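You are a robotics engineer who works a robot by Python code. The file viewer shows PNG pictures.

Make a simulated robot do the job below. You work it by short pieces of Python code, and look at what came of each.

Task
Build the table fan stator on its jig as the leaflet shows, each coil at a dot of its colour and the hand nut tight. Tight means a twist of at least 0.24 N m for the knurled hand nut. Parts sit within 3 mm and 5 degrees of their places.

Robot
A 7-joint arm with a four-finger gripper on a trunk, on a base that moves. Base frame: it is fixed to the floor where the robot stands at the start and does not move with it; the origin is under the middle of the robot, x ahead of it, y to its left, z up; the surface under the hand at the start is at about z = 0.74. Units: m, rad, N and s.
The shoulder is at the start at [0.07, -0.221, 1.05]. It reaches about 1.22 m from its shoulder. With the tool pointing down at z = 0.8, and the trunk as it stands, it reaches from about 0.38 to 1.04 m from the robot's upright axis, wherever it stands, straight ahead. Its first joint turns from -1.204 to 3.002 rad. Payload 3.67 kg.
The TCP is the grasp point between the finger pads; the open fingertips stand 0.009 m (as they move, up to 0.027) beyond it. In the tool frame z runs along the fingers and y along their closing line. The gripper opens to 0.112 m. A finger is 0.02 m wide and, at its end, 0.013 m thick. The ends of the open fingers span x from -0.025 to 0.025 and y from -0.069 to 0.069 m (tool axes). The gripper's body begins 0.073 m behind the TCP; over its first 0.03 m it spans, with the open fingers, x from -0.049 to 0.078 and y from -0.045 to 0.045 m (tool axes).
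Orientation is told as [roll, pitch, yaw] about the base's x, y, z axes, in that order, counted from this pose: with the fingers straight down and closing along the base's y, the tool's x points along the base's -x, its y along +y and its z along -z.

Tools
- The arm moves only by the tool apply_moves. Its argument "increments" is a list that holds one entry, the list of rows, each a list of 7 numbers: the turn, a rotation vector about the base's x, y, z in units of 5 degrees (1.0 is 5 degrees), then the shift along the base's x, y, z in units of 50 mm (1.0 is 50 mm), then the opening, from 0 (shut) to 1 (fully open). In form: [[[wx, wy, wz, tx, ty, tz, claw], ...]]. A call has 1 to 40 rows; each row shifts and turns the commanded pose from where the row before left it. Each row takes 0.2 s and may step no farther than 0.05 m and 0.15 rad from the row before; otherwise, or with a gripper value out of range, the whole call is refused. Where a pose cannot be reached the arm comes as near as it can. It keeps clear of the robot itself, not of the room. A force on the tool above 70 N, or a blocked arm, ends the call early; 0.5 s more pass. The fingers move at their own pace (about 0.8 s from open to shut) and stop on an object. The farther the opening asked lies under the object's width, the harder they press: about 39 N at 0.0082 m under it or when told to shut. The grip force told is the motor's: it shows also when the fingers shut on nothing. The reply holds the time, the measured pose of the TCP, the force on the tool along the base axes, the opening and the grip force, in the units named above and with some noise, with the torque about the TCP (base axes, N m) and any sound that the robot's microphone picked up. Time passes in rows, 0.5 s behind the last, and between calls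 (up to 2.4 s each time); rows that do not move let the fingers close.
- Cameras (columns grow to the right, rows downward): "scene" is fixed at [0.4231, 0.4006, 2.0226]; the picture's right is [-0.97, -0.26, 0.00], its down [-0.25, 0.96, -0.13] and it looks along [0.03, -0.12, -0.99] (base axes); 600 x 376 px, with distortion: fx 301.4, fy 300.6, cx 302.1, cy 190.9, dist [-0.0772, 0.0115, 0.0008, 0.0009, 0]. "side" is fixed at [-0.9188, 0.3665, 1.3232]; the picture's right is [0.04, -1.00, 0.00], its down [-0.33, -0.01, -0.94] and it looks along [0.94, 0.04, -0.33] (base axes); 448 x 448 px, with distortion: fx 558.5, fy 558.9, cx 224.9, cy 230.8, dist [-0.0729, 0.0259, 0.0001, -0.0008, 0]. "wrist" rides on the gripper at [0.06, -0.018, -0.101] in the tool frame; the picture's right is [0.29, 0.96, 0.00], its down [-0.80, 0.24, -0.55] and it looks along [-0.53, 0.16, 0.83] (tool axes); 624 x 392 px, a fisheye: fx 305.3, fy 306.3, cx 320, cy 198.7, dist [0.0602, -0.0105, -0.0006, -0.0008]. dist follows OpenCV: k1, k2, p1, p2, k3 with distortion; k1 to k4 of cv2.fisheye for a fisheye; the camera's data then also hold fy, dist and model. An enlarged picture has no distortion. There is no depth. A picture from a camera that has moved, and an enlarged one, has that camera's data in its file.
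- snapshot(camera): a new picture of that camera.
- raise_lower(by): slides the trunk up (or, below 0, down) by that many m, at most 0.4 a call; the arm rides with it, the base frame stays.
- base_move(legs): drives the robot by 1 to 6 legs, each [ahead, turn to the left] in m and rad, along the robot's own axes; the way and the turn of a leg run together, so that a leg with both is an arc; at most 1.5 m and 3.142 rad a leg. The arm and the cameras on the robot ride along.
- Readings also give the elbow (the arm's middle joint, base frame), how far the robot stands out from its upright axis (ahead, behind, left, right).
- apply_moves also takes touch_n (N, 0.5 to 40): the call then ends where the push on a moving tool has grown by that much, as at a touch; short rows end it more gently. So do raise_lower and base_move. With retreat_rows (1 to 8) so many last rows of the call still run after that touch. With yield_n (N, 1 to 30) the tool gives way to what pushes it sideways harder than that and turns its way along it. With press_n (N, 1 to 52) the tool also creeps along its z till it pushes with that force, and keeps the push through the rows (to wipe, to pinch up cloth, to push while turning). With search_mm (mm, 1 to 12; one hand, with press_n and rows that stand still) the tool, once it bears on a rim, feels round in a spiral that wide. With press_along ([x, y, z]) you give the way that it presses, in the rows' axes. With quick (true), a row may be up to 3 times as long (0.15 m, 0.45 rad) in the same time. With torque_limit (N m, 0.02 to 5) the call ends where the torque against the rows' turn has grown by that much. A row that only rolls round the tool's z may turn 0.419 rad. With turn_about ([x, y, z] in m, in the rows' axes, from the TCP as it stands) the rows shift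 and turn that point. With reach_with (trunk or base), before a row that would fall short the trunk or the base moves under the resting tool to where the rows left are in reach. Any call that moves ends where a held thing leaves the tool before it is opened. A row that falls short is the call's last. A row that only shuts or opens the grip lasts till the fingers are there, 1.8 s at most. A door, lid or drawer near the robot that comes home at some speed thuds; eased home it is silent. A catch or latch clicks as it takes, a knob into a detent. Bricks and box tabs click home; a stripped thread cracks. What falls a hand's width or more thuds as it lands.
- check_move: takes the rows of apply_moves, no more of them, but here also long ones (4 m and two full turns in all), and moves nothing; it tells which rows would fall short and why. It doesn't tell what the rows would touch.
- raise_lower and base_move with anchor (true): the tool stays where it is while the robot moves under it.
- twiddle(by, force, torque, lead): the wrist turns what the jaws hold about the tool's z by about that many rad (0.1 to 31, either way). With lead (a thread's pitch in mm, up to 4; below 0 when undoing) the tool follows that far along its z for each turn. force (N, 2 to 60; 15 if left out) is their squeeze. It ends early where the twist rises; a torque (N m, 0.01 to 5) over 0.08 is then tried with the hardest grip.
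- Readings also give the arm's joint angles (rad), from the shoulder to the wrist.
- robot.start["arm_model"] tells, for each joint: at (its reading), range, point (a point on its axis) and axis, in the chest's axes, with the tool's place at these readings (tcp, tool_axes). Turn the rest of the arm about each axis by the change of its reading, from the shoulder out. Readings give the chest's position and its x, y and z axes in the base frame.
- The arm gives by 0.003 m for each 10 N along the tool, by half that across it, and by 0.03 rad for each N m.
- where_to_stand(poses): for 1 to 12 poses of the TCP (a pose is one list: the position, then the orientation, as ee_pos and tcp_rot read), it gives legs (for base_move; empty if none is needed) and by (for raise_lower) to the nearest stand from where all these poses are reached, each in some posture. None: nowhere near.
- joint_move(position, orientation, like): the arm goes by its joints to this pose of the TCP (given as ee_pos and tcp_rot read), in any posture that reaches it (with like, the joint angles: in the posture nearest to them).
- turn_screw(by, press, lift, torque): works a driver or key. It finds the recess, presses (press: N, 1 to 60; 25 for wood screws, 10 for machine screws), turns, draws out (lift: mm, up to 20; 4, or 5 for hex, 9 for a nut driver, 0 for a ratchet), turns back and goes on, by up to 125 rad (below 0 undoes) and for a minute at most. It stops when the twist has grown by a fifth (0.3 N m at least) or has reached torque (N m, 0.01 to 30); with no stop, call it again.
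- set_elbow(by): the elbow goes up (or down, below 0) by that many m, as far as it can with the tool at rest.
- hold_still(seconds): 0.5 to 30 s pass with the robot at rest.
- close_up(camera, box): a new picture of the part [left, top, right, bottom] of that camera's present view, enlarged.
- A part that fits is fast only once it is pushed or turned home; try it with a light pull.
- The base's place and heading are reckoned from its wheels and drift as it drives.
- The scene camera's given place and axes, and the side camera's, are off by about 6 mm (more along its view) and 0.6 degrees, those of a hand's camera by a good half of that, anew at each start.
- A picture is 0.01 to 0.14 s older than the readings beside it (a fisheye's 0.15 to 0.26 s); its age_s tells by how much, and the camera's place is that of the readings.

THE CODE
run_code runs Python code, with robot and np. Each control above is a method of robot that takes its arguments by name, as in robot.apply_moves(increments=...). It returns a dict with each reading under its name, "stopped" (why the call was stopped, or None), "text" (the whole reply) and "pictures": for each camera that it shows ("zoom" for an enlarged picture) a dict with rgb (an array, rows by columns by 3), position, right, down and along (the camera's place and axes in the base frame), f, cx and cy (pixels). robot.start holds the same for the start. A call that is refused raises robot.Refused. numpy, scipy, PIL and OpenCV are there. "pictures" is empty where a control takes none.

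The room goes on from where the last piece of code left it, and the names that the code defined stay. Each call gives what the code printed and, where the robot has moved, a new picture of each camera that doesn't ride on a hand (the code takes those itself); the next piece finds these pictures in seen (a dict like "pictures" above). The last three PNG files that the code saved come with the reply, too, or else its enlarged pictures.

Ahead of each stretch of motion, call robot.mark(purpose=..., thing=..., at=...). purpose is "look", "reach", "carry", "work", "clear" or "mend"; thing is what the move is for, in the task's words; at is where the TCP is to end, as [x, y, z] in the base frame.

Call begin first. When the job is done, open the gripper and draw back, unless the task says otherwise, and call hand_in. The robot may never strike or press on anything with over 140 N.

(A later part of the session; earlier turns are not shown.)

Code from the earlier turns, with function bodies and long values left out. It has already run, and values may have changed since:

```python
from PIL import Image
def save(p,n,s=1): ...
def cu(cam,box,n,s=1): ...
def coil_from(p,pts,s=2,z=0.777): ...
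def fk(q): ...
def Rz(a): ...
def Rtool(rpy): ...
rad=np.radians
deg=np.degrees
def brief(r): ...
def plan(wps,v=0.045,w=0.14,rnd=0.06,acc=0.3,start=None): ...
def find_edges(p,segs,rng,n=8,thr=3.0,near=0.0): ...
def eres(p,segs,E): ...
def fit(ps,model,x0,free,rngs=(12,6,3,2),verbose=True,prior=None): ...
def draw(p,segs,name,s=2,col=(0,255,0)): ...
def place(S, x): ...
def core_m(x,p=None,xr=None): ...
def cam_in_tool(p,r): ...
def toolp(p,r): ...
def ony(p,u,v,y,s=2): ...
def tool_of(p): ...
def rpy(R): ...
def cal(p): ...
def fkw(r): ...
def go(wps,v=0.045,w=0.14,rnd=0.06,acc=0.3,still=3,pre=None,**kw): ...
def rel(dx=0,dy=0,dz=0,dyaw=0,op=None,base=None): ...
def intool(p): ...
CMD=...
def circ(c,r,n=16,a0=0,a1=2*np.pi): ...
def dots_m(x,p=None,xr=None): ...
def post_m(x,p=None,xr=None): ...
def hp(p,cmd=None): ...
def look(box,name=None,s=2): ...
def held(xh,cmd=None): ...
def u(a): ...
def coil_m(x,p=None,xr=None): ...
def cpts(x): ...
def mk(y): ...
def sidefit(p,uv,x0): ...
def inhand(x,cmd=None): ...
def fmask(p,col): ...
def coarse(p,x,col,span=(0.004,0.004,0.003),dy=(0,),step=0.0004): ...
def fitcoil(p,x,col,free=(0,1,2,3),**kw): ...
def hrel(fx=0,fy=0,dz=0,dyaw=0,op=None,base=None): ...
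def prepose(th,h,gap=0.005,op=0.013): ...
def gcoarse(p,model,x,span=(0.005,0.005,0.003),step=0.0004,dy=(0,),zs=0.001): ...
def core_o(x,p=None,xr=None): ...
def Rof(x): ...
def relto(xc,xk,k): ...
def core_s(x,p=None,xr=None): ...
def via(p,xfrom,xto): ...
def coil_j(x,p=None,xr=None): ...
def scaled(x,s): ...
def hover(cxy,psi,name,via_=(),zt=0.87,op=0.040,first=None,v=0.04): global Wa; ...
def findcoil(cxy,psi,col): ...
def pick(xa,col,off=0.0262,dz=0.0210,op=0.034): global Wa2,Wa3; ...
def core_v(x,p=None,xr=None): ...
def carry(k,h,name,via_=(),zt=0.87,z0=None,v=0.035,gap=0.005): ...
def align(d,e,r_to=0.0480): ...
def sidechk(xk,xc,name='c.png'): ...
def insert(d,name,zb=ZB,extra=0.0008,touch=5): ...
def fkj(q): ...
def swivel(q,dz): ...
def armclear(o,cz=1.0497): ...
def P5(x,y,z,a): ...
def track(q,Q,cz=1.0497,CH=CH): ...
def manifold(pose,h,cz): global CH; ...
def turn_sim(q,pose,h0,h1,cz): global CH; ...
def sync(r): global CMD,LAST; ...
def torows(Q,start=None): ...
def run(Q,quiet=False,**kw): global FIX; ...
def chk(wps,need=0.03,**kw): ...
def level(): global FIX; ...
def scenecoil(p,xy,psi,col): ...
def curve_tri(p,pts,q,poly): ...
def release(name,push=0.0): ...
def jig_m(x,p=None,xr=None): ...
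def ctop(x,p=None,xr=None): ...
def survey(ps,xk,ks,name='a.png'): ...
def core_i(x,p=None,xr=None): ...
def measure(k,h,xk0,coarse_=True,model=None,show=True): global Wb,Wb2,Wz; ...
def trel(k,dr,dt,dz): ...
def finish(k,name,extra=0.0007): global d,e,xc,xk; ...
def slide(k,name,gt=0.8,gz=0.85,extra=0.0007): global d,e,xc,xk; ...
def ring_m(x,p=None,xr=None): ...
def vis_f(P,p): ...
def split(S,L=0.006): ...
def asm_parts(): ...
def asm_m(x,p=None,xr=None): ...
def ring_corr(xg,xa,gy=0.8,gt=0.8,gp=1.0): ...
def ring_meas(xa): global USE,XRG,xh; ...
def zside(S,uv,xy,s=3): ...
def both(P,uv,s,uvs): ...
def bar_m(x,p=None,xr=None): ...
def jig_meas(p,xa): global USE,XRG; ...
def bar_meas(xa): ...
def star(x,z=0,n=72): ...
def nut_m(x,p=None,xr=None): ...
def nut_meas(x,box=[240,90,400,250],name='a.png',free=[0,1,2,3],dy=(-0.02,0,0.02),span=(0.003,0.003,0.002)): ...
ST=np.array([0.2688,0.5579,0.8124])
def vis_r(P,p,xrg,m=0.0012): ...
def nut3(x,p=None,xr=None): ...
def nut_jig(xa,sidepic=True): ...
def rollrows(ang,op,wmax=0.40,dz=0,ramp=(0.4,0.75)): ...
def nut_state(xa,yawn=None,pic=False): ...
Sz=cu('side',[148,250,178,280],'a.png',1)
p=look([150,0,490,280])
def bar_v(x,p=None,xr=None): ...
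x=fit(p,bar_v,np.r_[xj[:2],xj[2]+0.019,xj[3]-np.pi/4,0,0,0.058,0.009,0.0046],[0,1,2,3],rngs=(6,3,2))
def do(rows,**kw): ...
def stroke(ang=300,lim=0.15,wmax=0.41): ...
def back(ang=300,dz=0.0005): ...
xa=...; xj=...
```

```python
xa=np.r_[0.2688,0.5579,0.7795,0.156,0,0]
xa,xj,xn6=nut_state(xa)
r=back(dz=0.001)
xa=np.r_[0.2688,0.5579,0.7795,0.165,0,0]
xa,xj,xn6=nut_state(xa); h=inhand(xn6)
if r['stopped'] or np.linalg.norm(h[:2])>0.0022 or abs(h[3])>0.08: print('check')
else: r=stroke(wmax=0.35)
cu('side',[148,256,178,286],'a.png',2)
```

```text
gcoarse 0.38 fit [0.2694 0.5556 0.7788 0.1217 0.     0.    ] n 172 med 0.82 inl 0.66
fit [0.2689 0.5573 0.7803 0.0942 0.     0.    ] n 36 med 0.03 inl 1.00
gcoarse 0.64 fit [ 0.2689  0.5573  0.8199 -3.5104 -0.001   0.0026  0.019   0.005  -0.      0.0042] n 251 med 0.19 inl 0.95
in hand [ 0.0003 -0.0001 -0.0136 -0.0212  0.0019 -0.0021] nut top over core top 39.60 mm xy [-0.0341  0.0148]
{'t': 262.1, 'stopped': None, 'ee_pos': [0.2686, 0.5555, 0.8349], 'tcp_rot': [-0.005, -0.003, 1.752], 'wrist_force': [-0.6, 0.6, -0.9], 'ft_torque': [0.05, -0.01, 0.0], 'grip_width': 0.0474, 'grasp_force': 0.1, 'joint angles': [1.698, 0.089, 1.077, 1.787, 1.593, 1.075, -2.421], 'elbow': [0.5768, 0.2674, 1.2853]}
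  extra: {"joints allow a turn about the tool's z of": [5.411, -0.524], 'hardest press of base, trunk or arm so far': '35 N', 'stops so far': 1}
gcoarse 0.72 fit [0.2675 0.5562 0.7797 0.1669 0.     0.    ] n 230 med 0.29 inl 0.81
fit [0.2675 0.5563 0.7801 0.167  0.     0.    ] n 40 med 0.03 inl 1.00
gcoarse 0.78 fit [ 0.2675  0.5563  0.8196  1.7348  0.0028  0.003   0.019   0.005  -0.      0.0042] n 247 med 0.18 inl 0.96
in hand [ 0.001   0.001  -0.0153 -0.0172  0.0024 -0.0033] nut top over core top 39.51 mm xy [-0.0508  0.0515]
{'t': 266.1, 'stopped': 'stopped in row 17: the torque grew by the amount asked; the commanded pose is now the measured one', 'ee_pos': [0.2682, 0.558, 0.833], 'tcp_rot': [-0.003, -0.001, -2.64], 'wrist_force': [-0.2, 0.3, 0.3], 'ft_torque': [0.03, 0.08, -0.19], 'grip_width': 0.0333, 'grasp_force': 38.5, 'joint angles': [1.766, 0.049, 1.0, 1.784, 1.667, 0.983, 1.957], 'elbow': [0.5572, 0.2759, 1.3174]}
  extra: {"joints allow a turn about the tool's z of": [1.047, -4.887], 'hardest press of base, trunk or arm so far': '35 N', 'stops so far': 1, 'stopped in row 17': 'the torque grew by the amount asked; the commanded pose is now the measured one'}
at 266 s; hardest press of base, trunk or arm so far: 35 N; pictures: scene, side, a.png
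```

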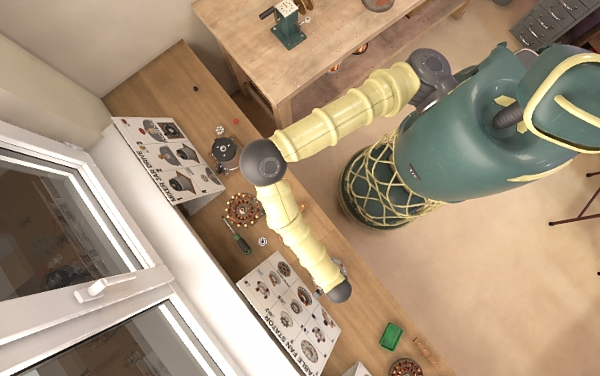

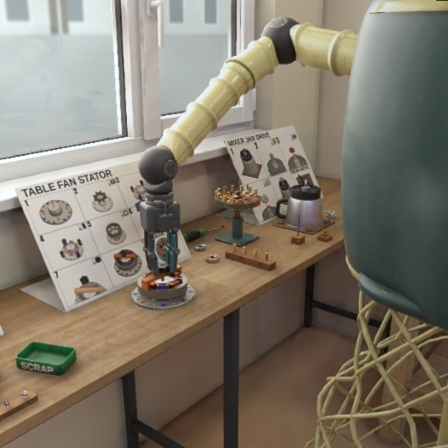

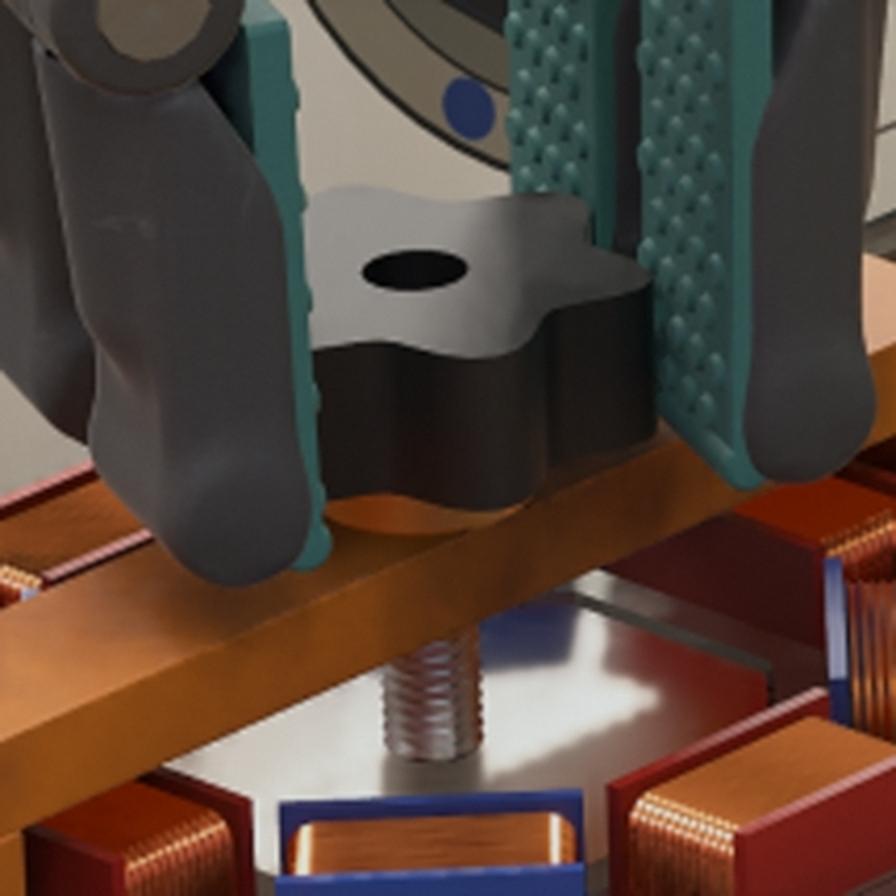

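```python
print(r['text'])
xa=np.r_[0.2688,0.5579,0.7795,0.156,0,0]; nut_state.h=0.0386
xa,xj,xn6=nut_state(xa,pic=True)
p=look([150,0,490,280],'a.png')
x=fit(p,bar_v,np.r_[xj[:2],xj[2]+0.019,xj[3]-np.pi/4,0,0,0.058,0.009,0.0046],[0,1,2,3],rngs=(8,4,2)); print((x[:3]-xj[:3])*1000,x[3]-xj[3]+np.pi/4)
cu('side',[126,238,200,312],'c.png',2)
```

```text
t: 266.1
ee_pos: [0.2682, 0.558, 0.833]
tcp_rot: [-0.003, -0.001, -2.64]
wrist_force: [-0.2, 0.3, 0.3]
ft_torque: [0.03, 0.08, -0.19]
grip_width: 0.0333
grasp_force: 38.5
joint angles: [1.766, 0.049, 1.0, 1.784, 1.667, 0.983, 1.957]
elbow: [0.5572, 0.2759, 1.3174]
joints allow a turn about the tool's z of: [1.047, -4.887]
trunk travel left (down, up): [-0.683, 0.157]
robot x, y, heading: [0.0037, 0.0005, 0.81]
stands out: [0.679, 0.28, 0.3, 0.307]
chest position: [0.0009, -0.0005, 1.2341]
chest axes: [[0.6882, 0.7255, -0.0002], [-0.7255, 0.6882, 0.0002], [0.0003, 0.0, 1.0]]
hardest press of base, trunk or arm so far: 35 N
stops so far: 1
stopped in row 17: the torque grew by the amount asked; the commanded pose is now the measured one
gcoarse 0.46 fit [0.2682 0.5581 0.7783 0.2112 0.     0.    ] n 290 med 0.27 inl 0.96
fit [0.2681 0.5581 0.7791 0.2141 0.     0.    ] n 40 med 0.03 inl 1.00
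gcoarse 0.72 fit [ 0.268   0.558   0.8178 -2.6531 -0.003   0.      0.019   0.005  -0.      0.0042] n 254 med 0.20 inl 0.94
in hand [ 0.0002 -0.0001 -0.0152 -0.0131  0.0027 -0.0015] nut top over core top 38.72 mm xy [-0.1411 -0.0465]
fit [ 0.2681  0.5588  0.7985 -0.5756  0.      0.      0.058   0.009   0.0046] n 25 med 0.05 inl 0.96
[ 0.0046  0.7675 19.4535] -0.004296479665572561
at 266 s; hardest press of base, trunk or arm so far: 35 N; pictures: b.png, a.png, c.png
```

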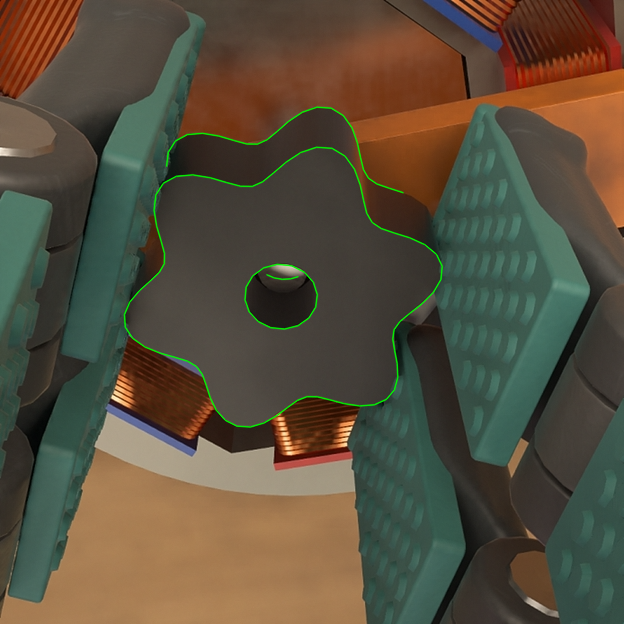

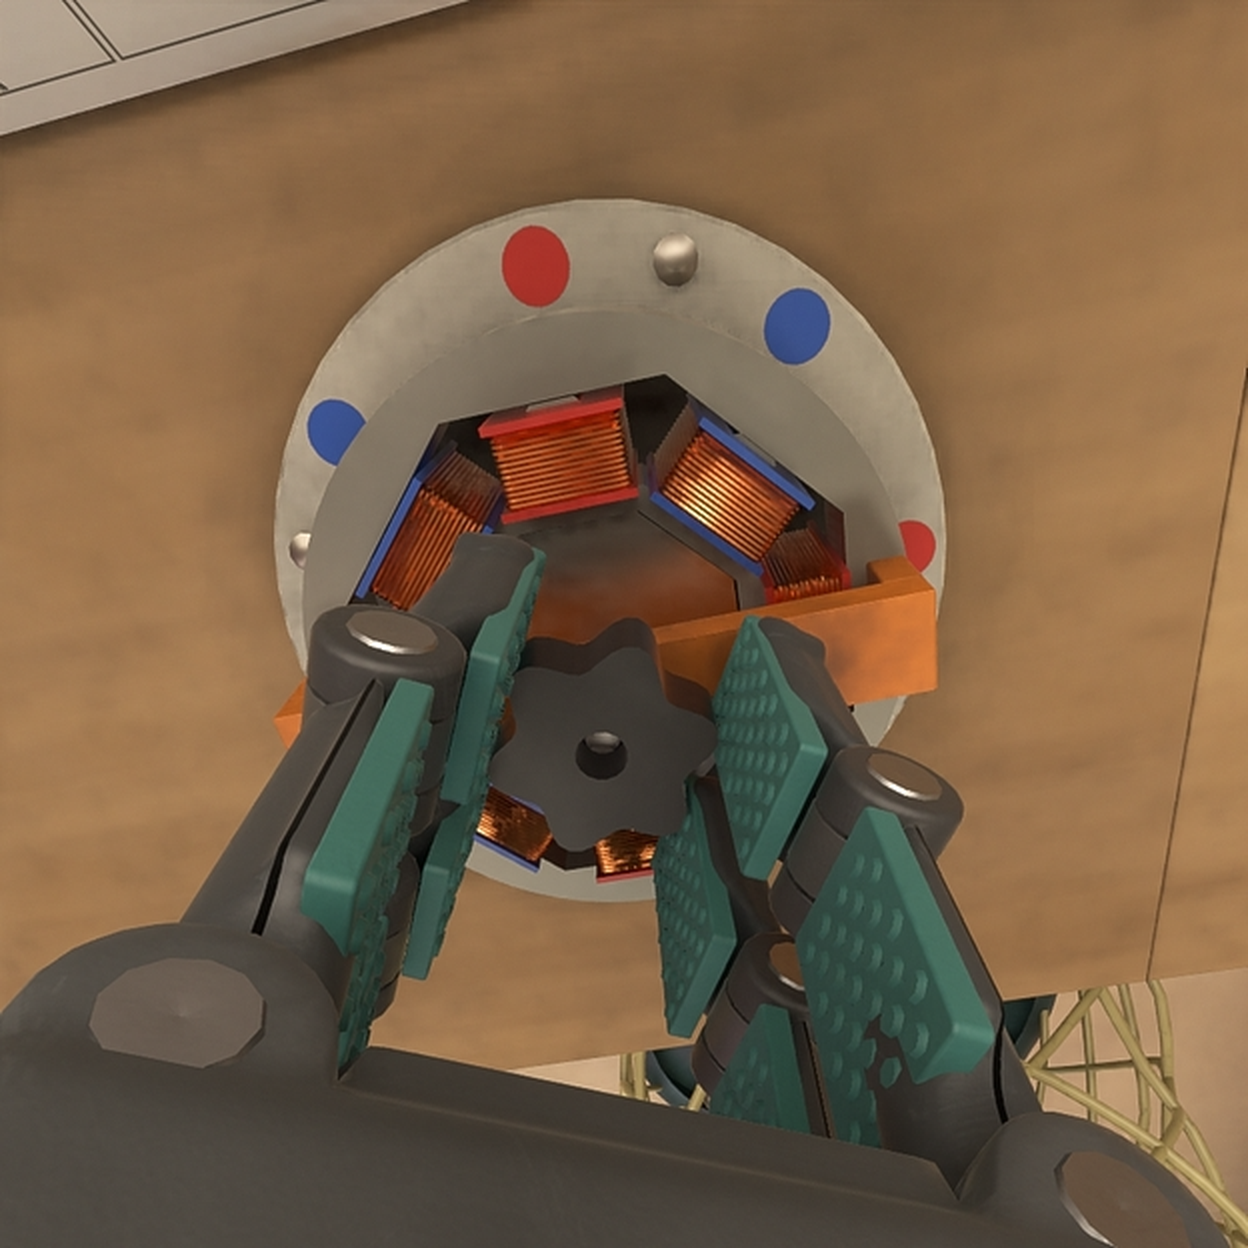

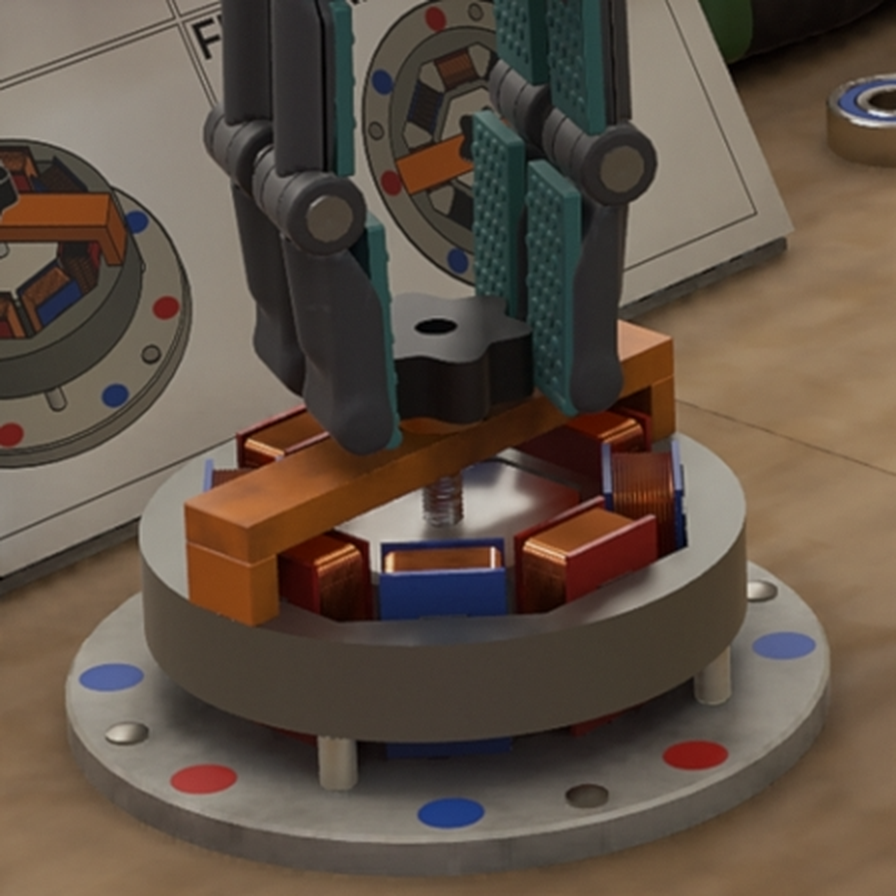

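```python
def nip(a,n=3,lim=0.8):
    return do([[0,0,float(-deg(a/n)/5),0,0,0,0.0]]*n,torque_limit=lim)
r=nip(0.15)
```

```text
{'t': 266.9, 'stopped': None, 'ee_pos': [0.2682, 0.558, 0.833], 'tcp_rot': [-0.002, -0.001, -2.768], 'wrist_force': [-0.9, 1.8, 1.1], 'ft_torque': [-0.02, 0.09, 0.38], 'grip_width': 0.0333, 'grasp_force': 38.6, 'joint angles': [1.772, 0.047, 0.995, 1.785, 1.67, 0.977, 2.087], 'elbow': [0.5596, 0.2745, 1.318]}
  extra: {"joints allow a turn about the tool's z of": [0.873, -5.061], 'hardest press of base, trunk or arm so far': '35 N', 'stops so far': 1}
at 267 s; hardest press of base, trunk or arm so far: 35 N; pictures: scene, side
```

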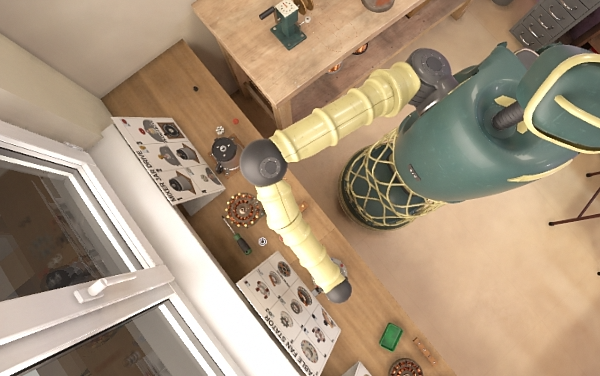

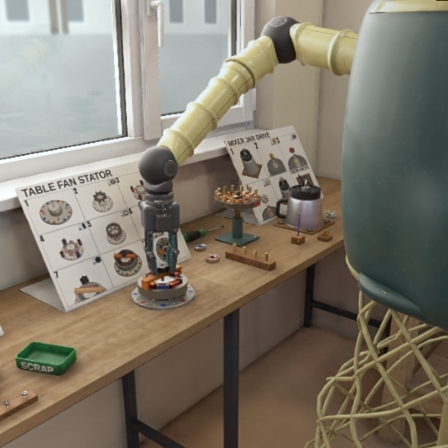

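```python
T=[]
for i in range(6):
    s=robot.snapshot(camera='side')
    if 'ft_torque' in s: T.append(s['ft_torque'][2])
print(T, s.get('t'))
if len(set(T))<2:
    s=robot.hold_still(seconds=0.5); brief(s)
xa=np.r_[0.2688,0.5579,0.7795,0.156,0,0]
xa,xj,xn6=nut_state(xa,pic=True); YT=xn6[3]-xj[3]; print('nut yaw to jig',YT)
p=look([150,0,490,280])
x=fit(p,bar_v,np.r_[xj[:2],xj[2]+0.019,xj[3]-np.pi/4,0,0,0.058,0.009,0.0046],[0,1,2,3],rngs=(8,4,2)); print((x[:3]-xj[:3])*1000,x[3]-xj[3]+np.pi/4)
cu('side',[148,256,178,286],'a.png',2)
```

```text
[] None
{'t': 267.4, 'stopped': None, 'ee_pos': [0.2683, 0.558, 0.833], 'tcp_rot': [-0.004, -0.001, -2.777], 'wrist_force': [-2.6, 2.5, 0.2], 'ft_torque': [0.05, -0.06, 0.37], 'grip_width': 0.0333, 'grasp_force': 38.5, 'joint angles': [1.772, 0.047, 0.995, 1.785, 1.672, 0.976, 2.094], 'elbow': [0.5596, 0.2745, 1.318]}
  extra: {'mean force': [-1.06, 3.56, 0.65], 'hardest press of base, trunk or arm so far': '35 N', 'stops so far': 1}
gcoarse 0.74 fit [0.2681 0.5582 0.7782 0.163  0.     0.    ] n 269 med 0.32 inl 0.93
fit [0.268  0.5582 0.779  0.1652 0.     0.    ] n 38 med 0.02 inl 1.00
gcoarse 0.72 fit [ 0.2679  0.5581  0.8178 -2.7802 -0.0018  0.0016  0.019   0.005  -0.      0.0042] n 254 med 0.19 inl 0.93
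in hand [ 0.0002 -0.0002 -0.0152 -0.0122  0.0011 -0.0021] nut top over core top 38.77 mm xy [-0.0759 -0.0717]
nut yaw to jig -2.9453644347110215
fit [ 0.2679  0.5586  0.7984 -0.618   0.      0.      0.058   0.009   0.0046] n 38 med 0.14 inl 0.95
[-0.1181  0.438  19.3289] 0.0022391230535958595
at 267 s; hardest press of base, trunk or arm so far: 35 N; pictures: scene, side, b.png, a.png
```

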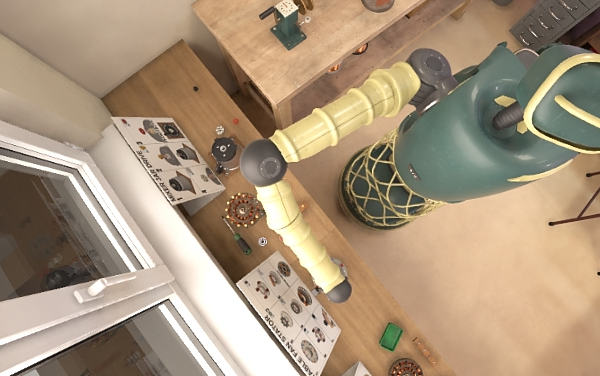

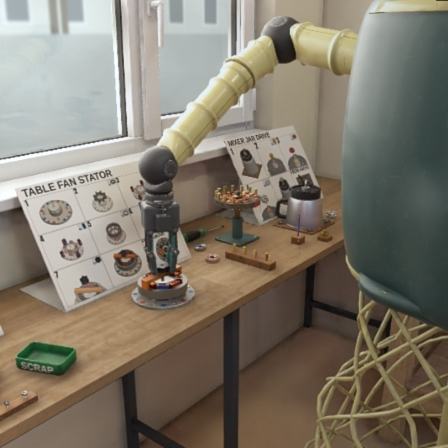

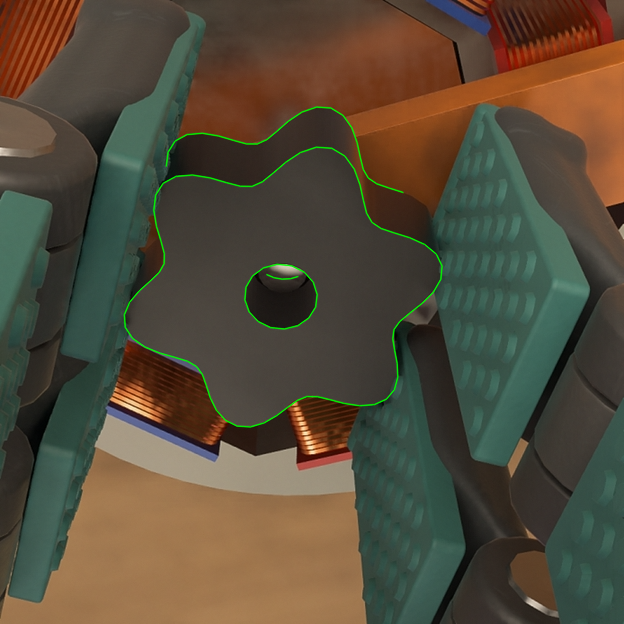

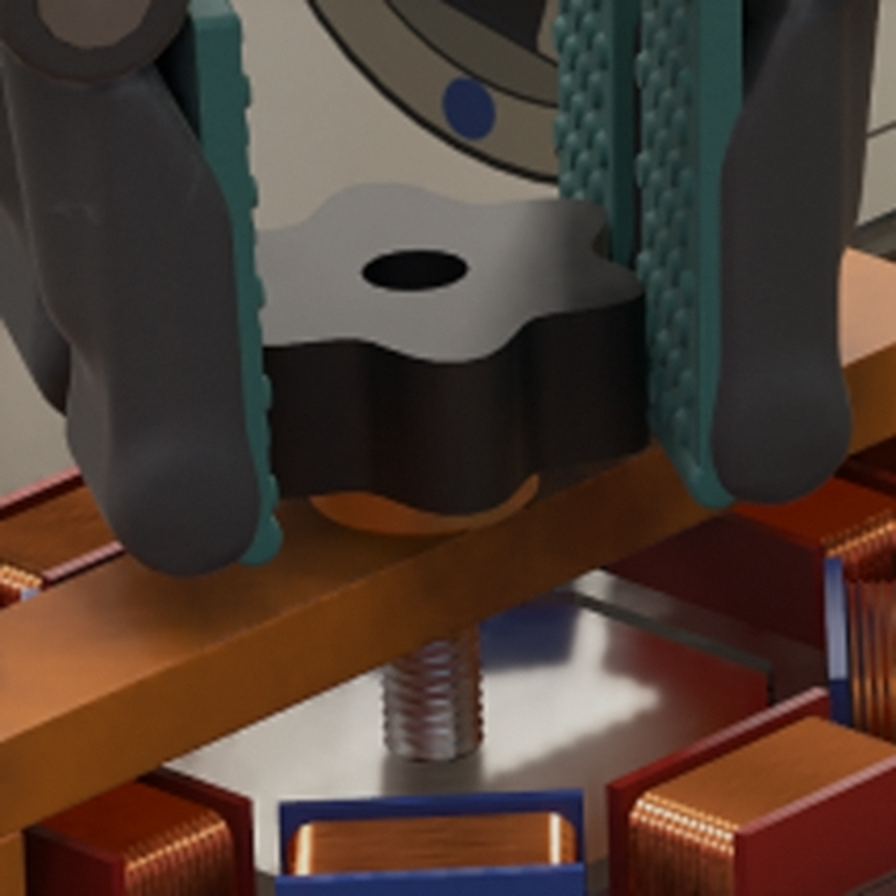

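```python
e=np.array([0.19,0.50,0.98,CMD[3],0.06])
robot.mark(purpose='clear',thing='hand nut',at=[float(v) for v in e[:3]])
w1=rel(op=0.056); w1[2]=0.90
if chk([w1,e],rnd=0.03):
    r=go([w1,e],rnd=0.03,pre=np.array([rel(op=0.056)]),still=2)
    print(r['text'])
cu('side',[126,238,200,312],'a.png',2)
Sz=cu('side',[148,256,178,286],'b.png',2)
save(robot.snapshot(camera='wrist')['pictures']['wrist'],'c.png',2)
```

```text
8 rows: every row is in reach | winder clearance 0.321 elbow end [0.5395 0.2539 1.4231] min z 1.32 max nd 0.55 lim [1.   0.45 1.4  0.51 1.05 0.93 0.76]
{'t': 269.9, 'stopped': None, 'ee_pos': [0.1931, 0.498, 0.9813], 'tcp_rot': [-0.007, -0.002, -2.786], 'wrist_force': [-1.0, 0.3, 0.0], 'ft_torque': [0.05, 0.0, 0.02], 'grip_width': 0.0593, 'grasp_force': 0.0, 'joint angles': [1.969, 0.061, 1.162, 2.005, 1.803, 1.07, 2.258], 'elbow': [0.5449, 0.2528, 1.425]}
  extra: {'mean force': [0.38, 0.23, 0.68], "joints allow a turn about the tool's z of": [1.047, -5.236], 'hardest press of base, trunk or arm so far': '35 N', 'stops so far': 1}
t: 269.9
ee_pos: [0.1931, 0.498, 0.9813]
tcp_rot: [-0.007, -0.002, -2.786]
wrist_force: [-1.0, 0.3, 0.0]
mean force: [0.38, 0.23, 0.68]
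ft_torque: [0.05, 0.0, 0.02]
grip_width: 0.0593
grasp_force: 0.0
joint angles: [1.969, 0.061, 1.162, 2.005, 1.803, 1.07, 2.258]
elbow: [0.5449, 0.2528, 1.425]
joints allow a turn about the tool's z of: [1.047, -5.236]
trunk travel left (down, up): [-0.683, 0.157]
robot x, y, heading: [0.0037, 0.0005, 0.81]
stands out: [0.64, 0.28, 0.3, 0.311]
chest position: [0.001, -0.0004, 1.2345]
chest axes: [[0.6882, 0.7255, -0.0003], [-0.7255, 0.6882, 0.0001], [0.0003, 0.0001, 1.0]]
hardest press of base, trunk or arm so far: 35 N
stops so far: 1
at 270 s; hardest press of base, trunk or arm so far: 35 N; pictures: scene, side, a.png, b.png, c.png
```

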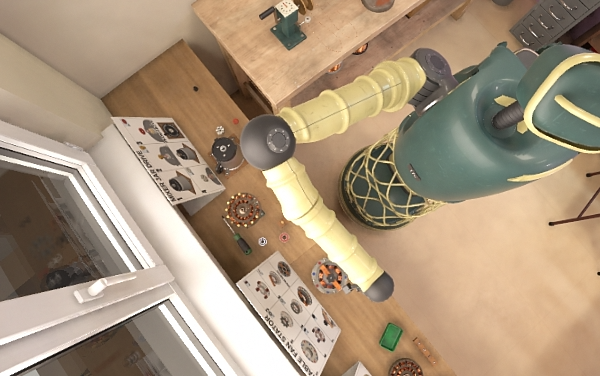

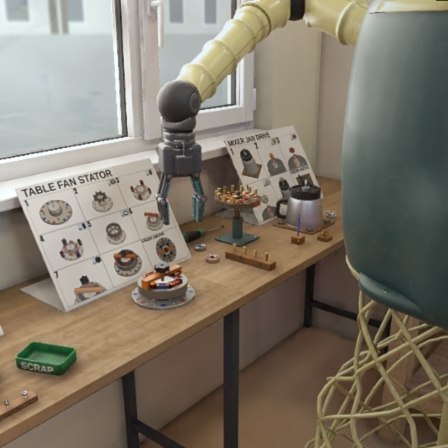

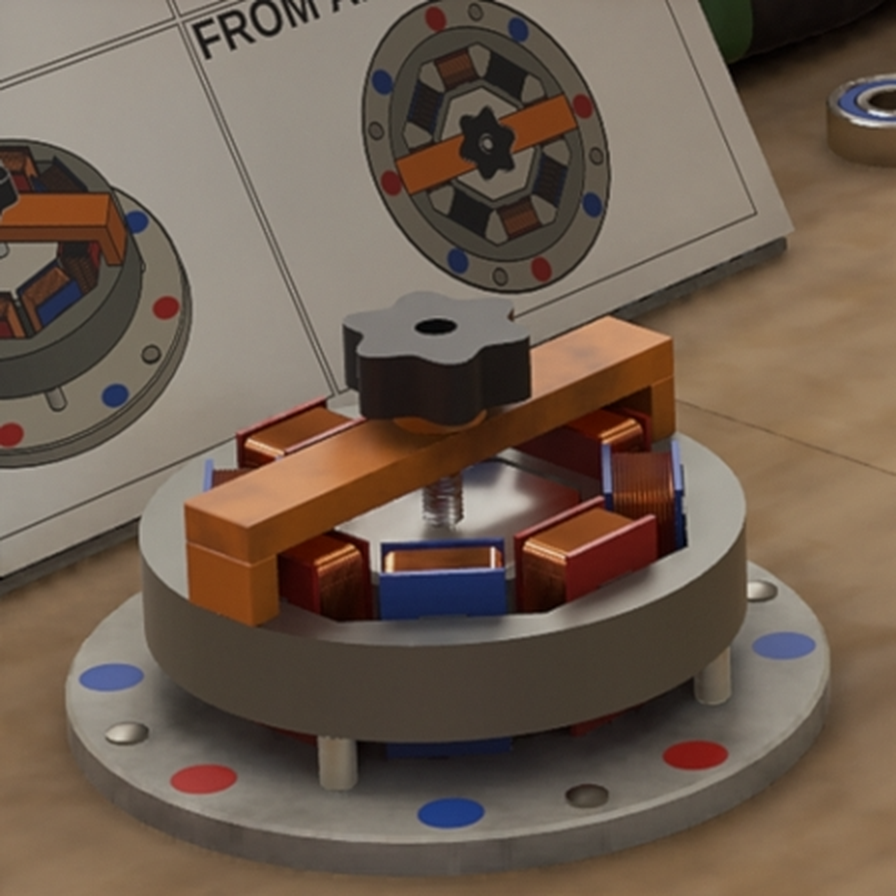

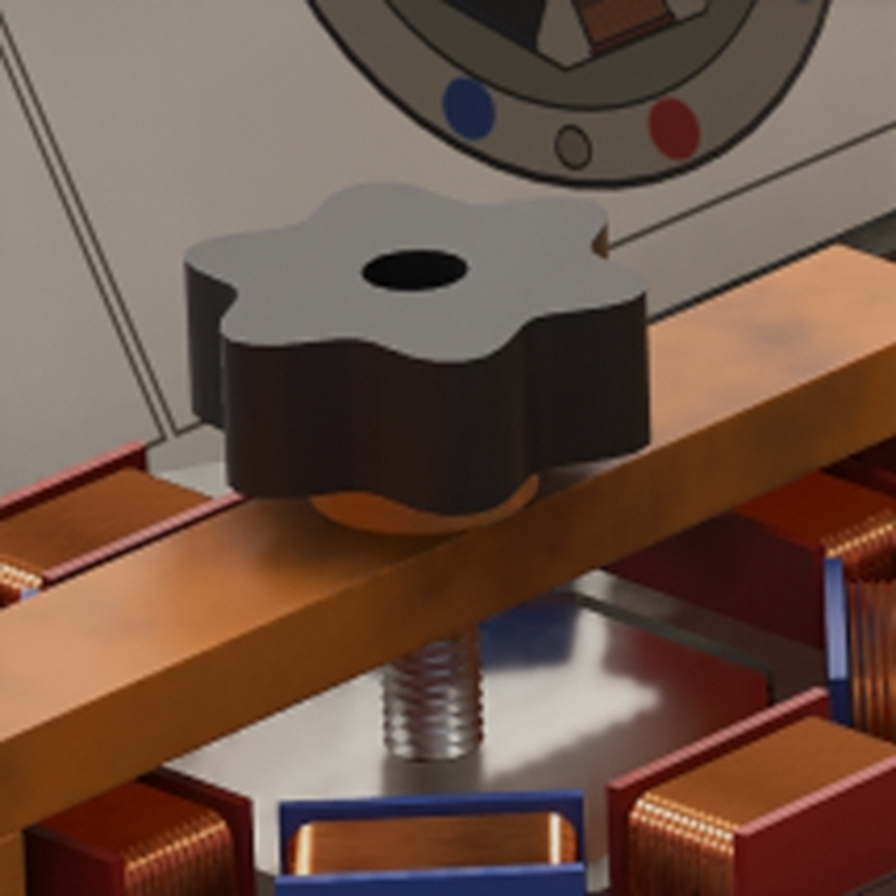

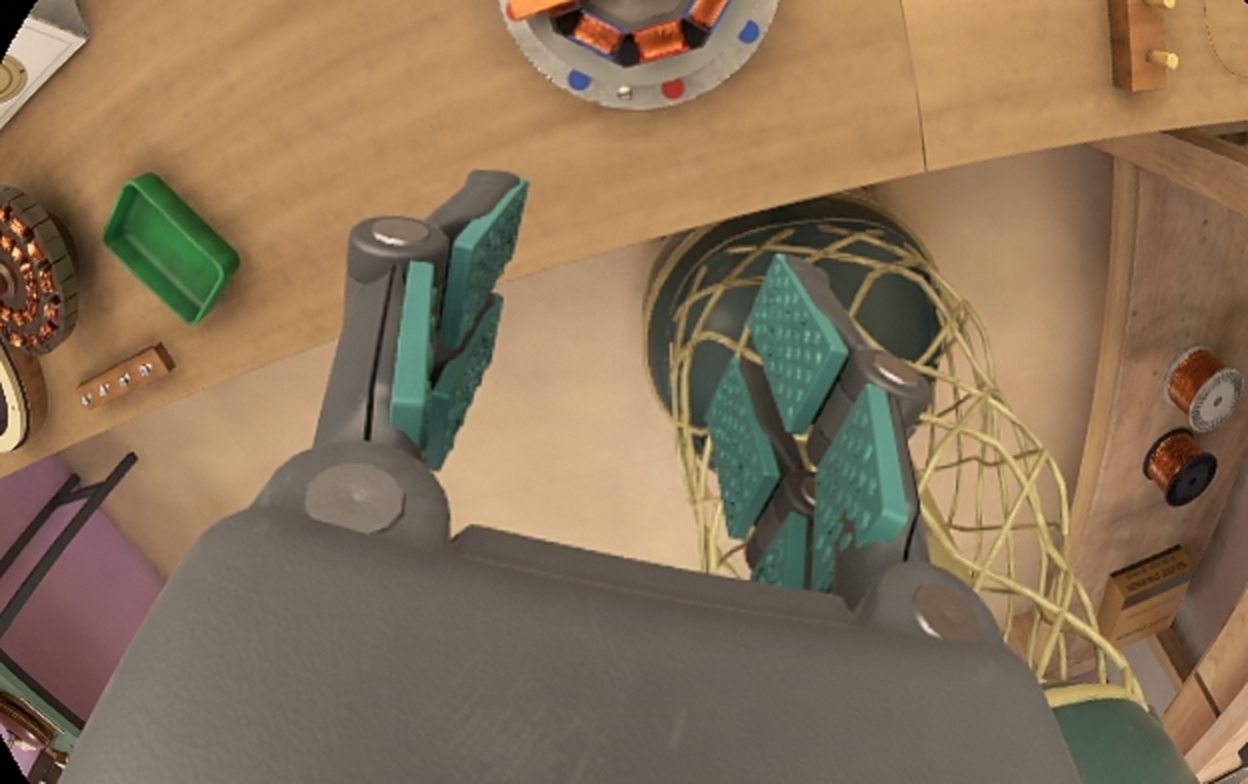

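```python
cu('scene',[285,245,385,308],'a.png',2)
A=robot.start['pictures']['scene']['rgb']; B=seen['scene']['rgb']
Image.fromarray(np.vstack([A,B])).resize((1200,1504),Image.LANCZOS).save('b.png')
A=robot.start['pictures']['side']['rgb']; B=seen['side']['rgb']
Image.fromarray(np.hstack([A,B])).resize((1792,896),Image.LANCZOS).save('c.png')
```

```text
at 270 s; hardest press of base, trunk or arm so far: 35 N; pictures: a.png, b.png, c.png
```

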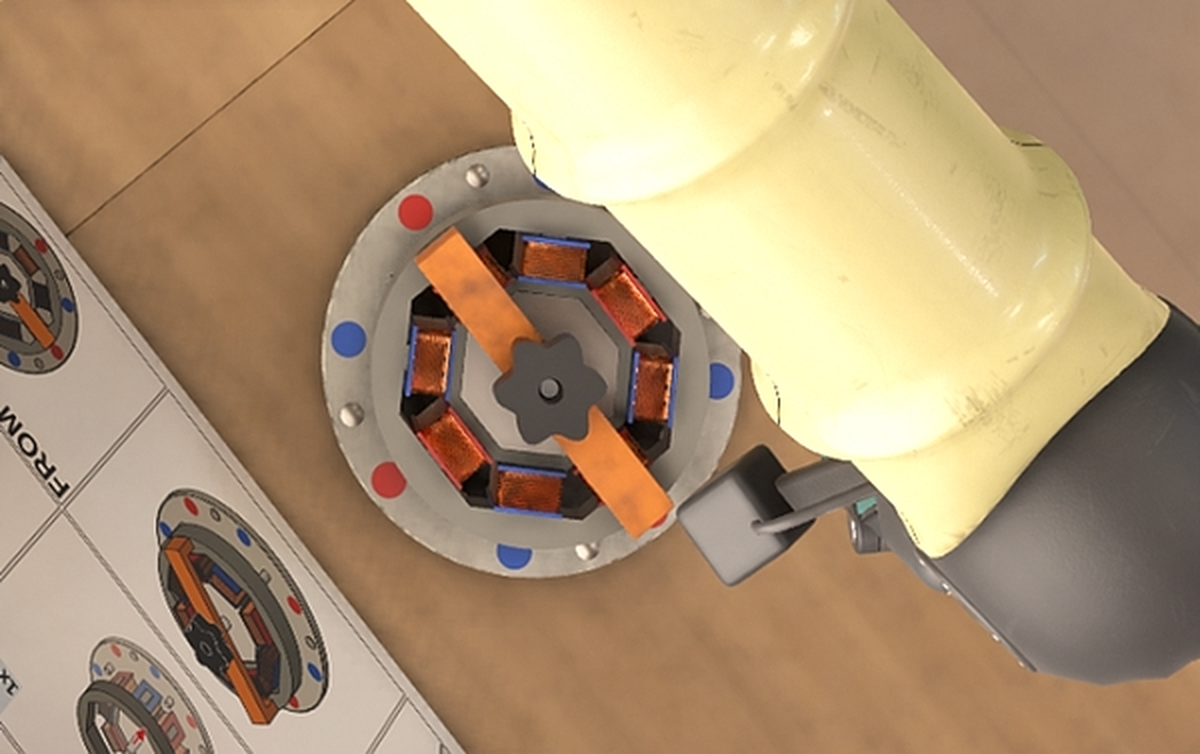

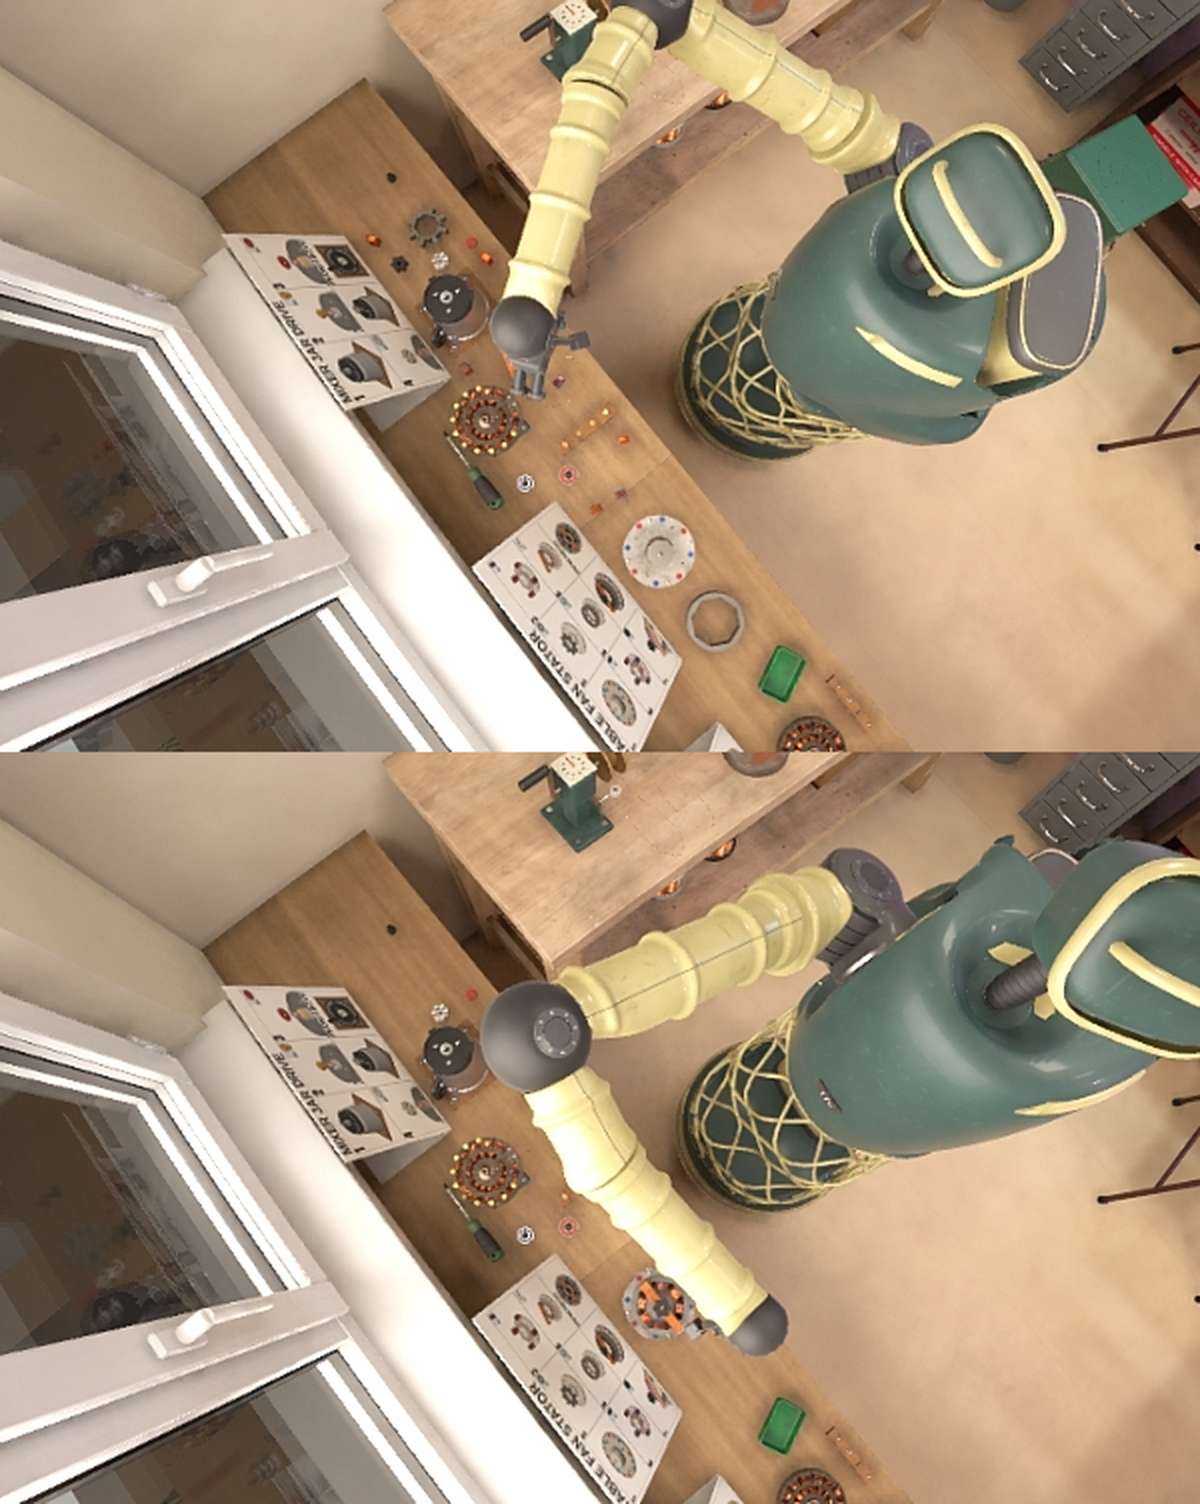

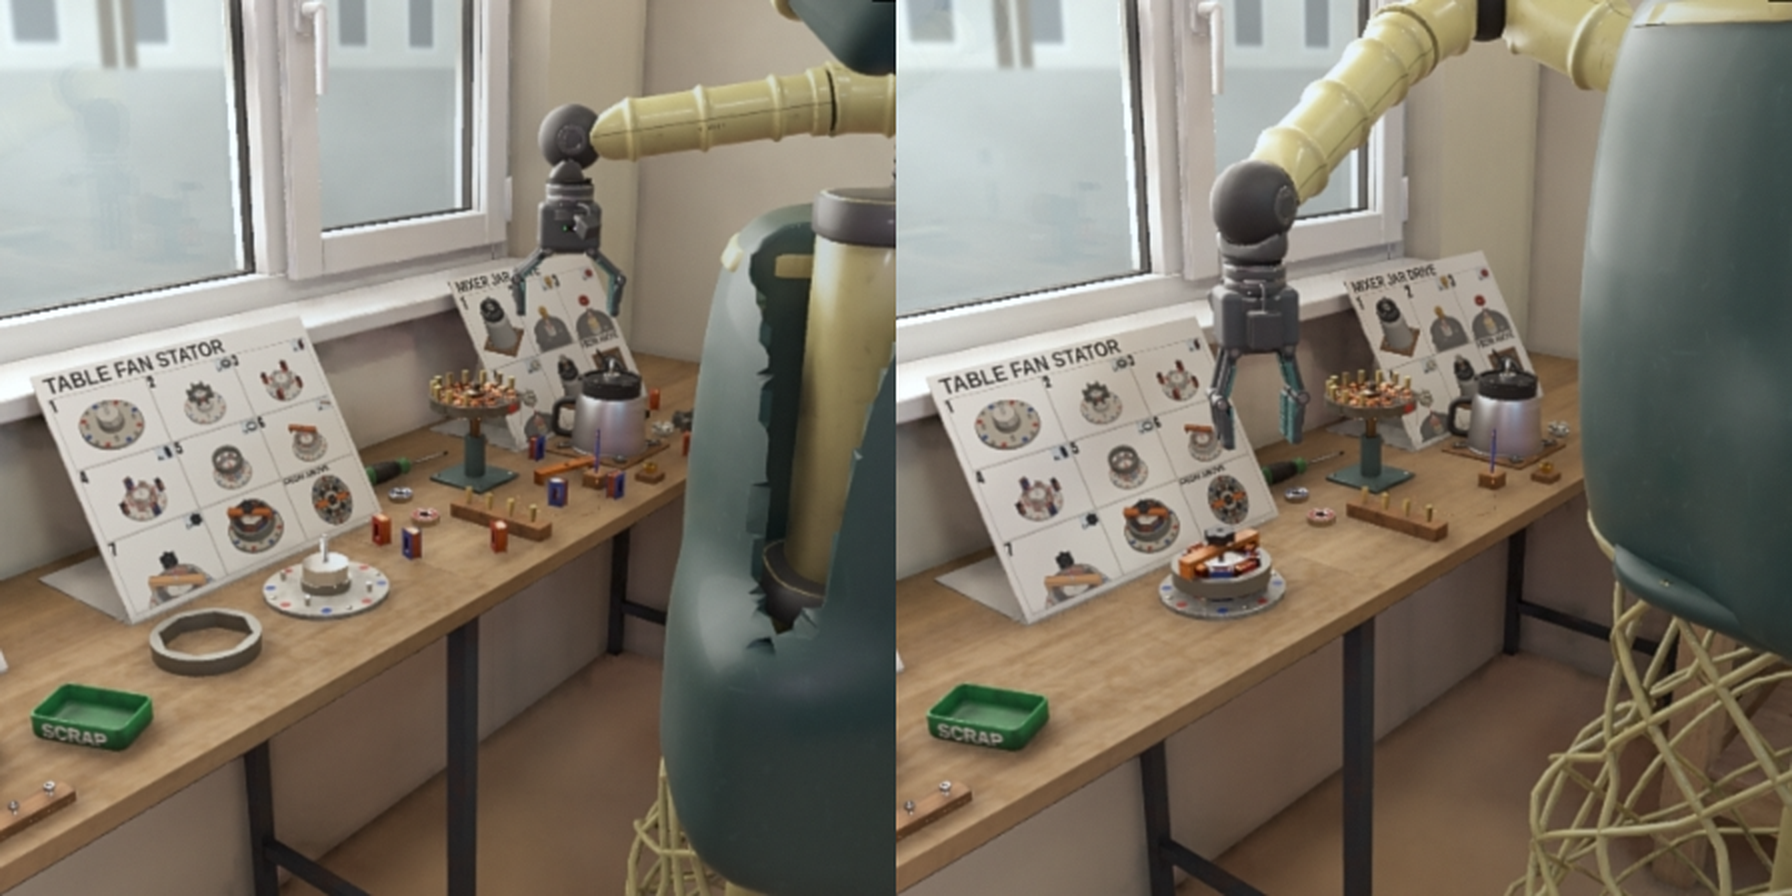

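```python
A=robot.start['pictures']['scene']['rgb'][0:50,250:320]; B=seen['scene']['rgb'][0:50,250:320]
Image.fromarray(np.hstack([A,B])).resize((1680,600),Image.BICUBIC).save('a.png')
for I in (A,B):
    g=I[5:25,8:25].astype(float).mean(-1); m=g<100; print(np.argwhere(m).mean(0), m.sum())
```

```text
[8.5579 9.5579] 95
[7.6471 9.2059] 102
at 270 s; hardest press of base, trunk or arm so far: 35 N; pictures: a.png
```

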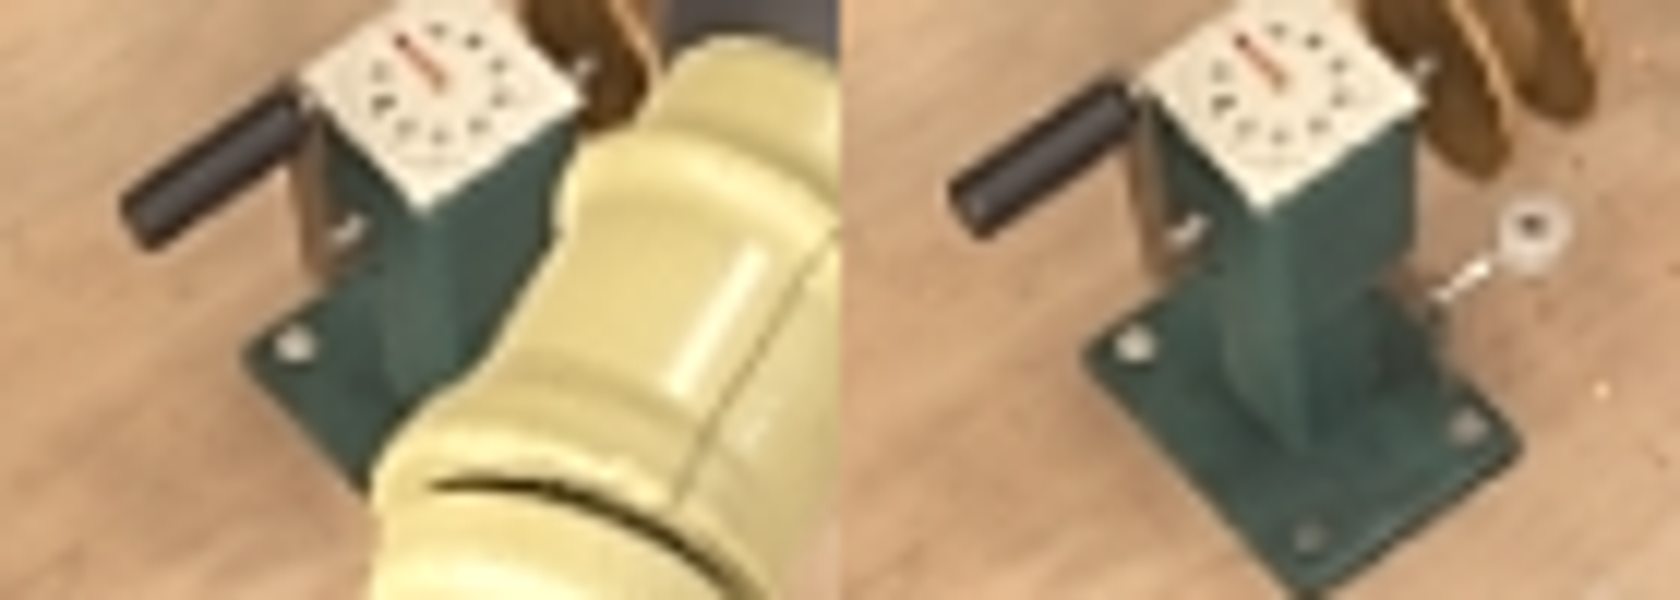

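Request:
hand_in()

```text
Handed in.
```

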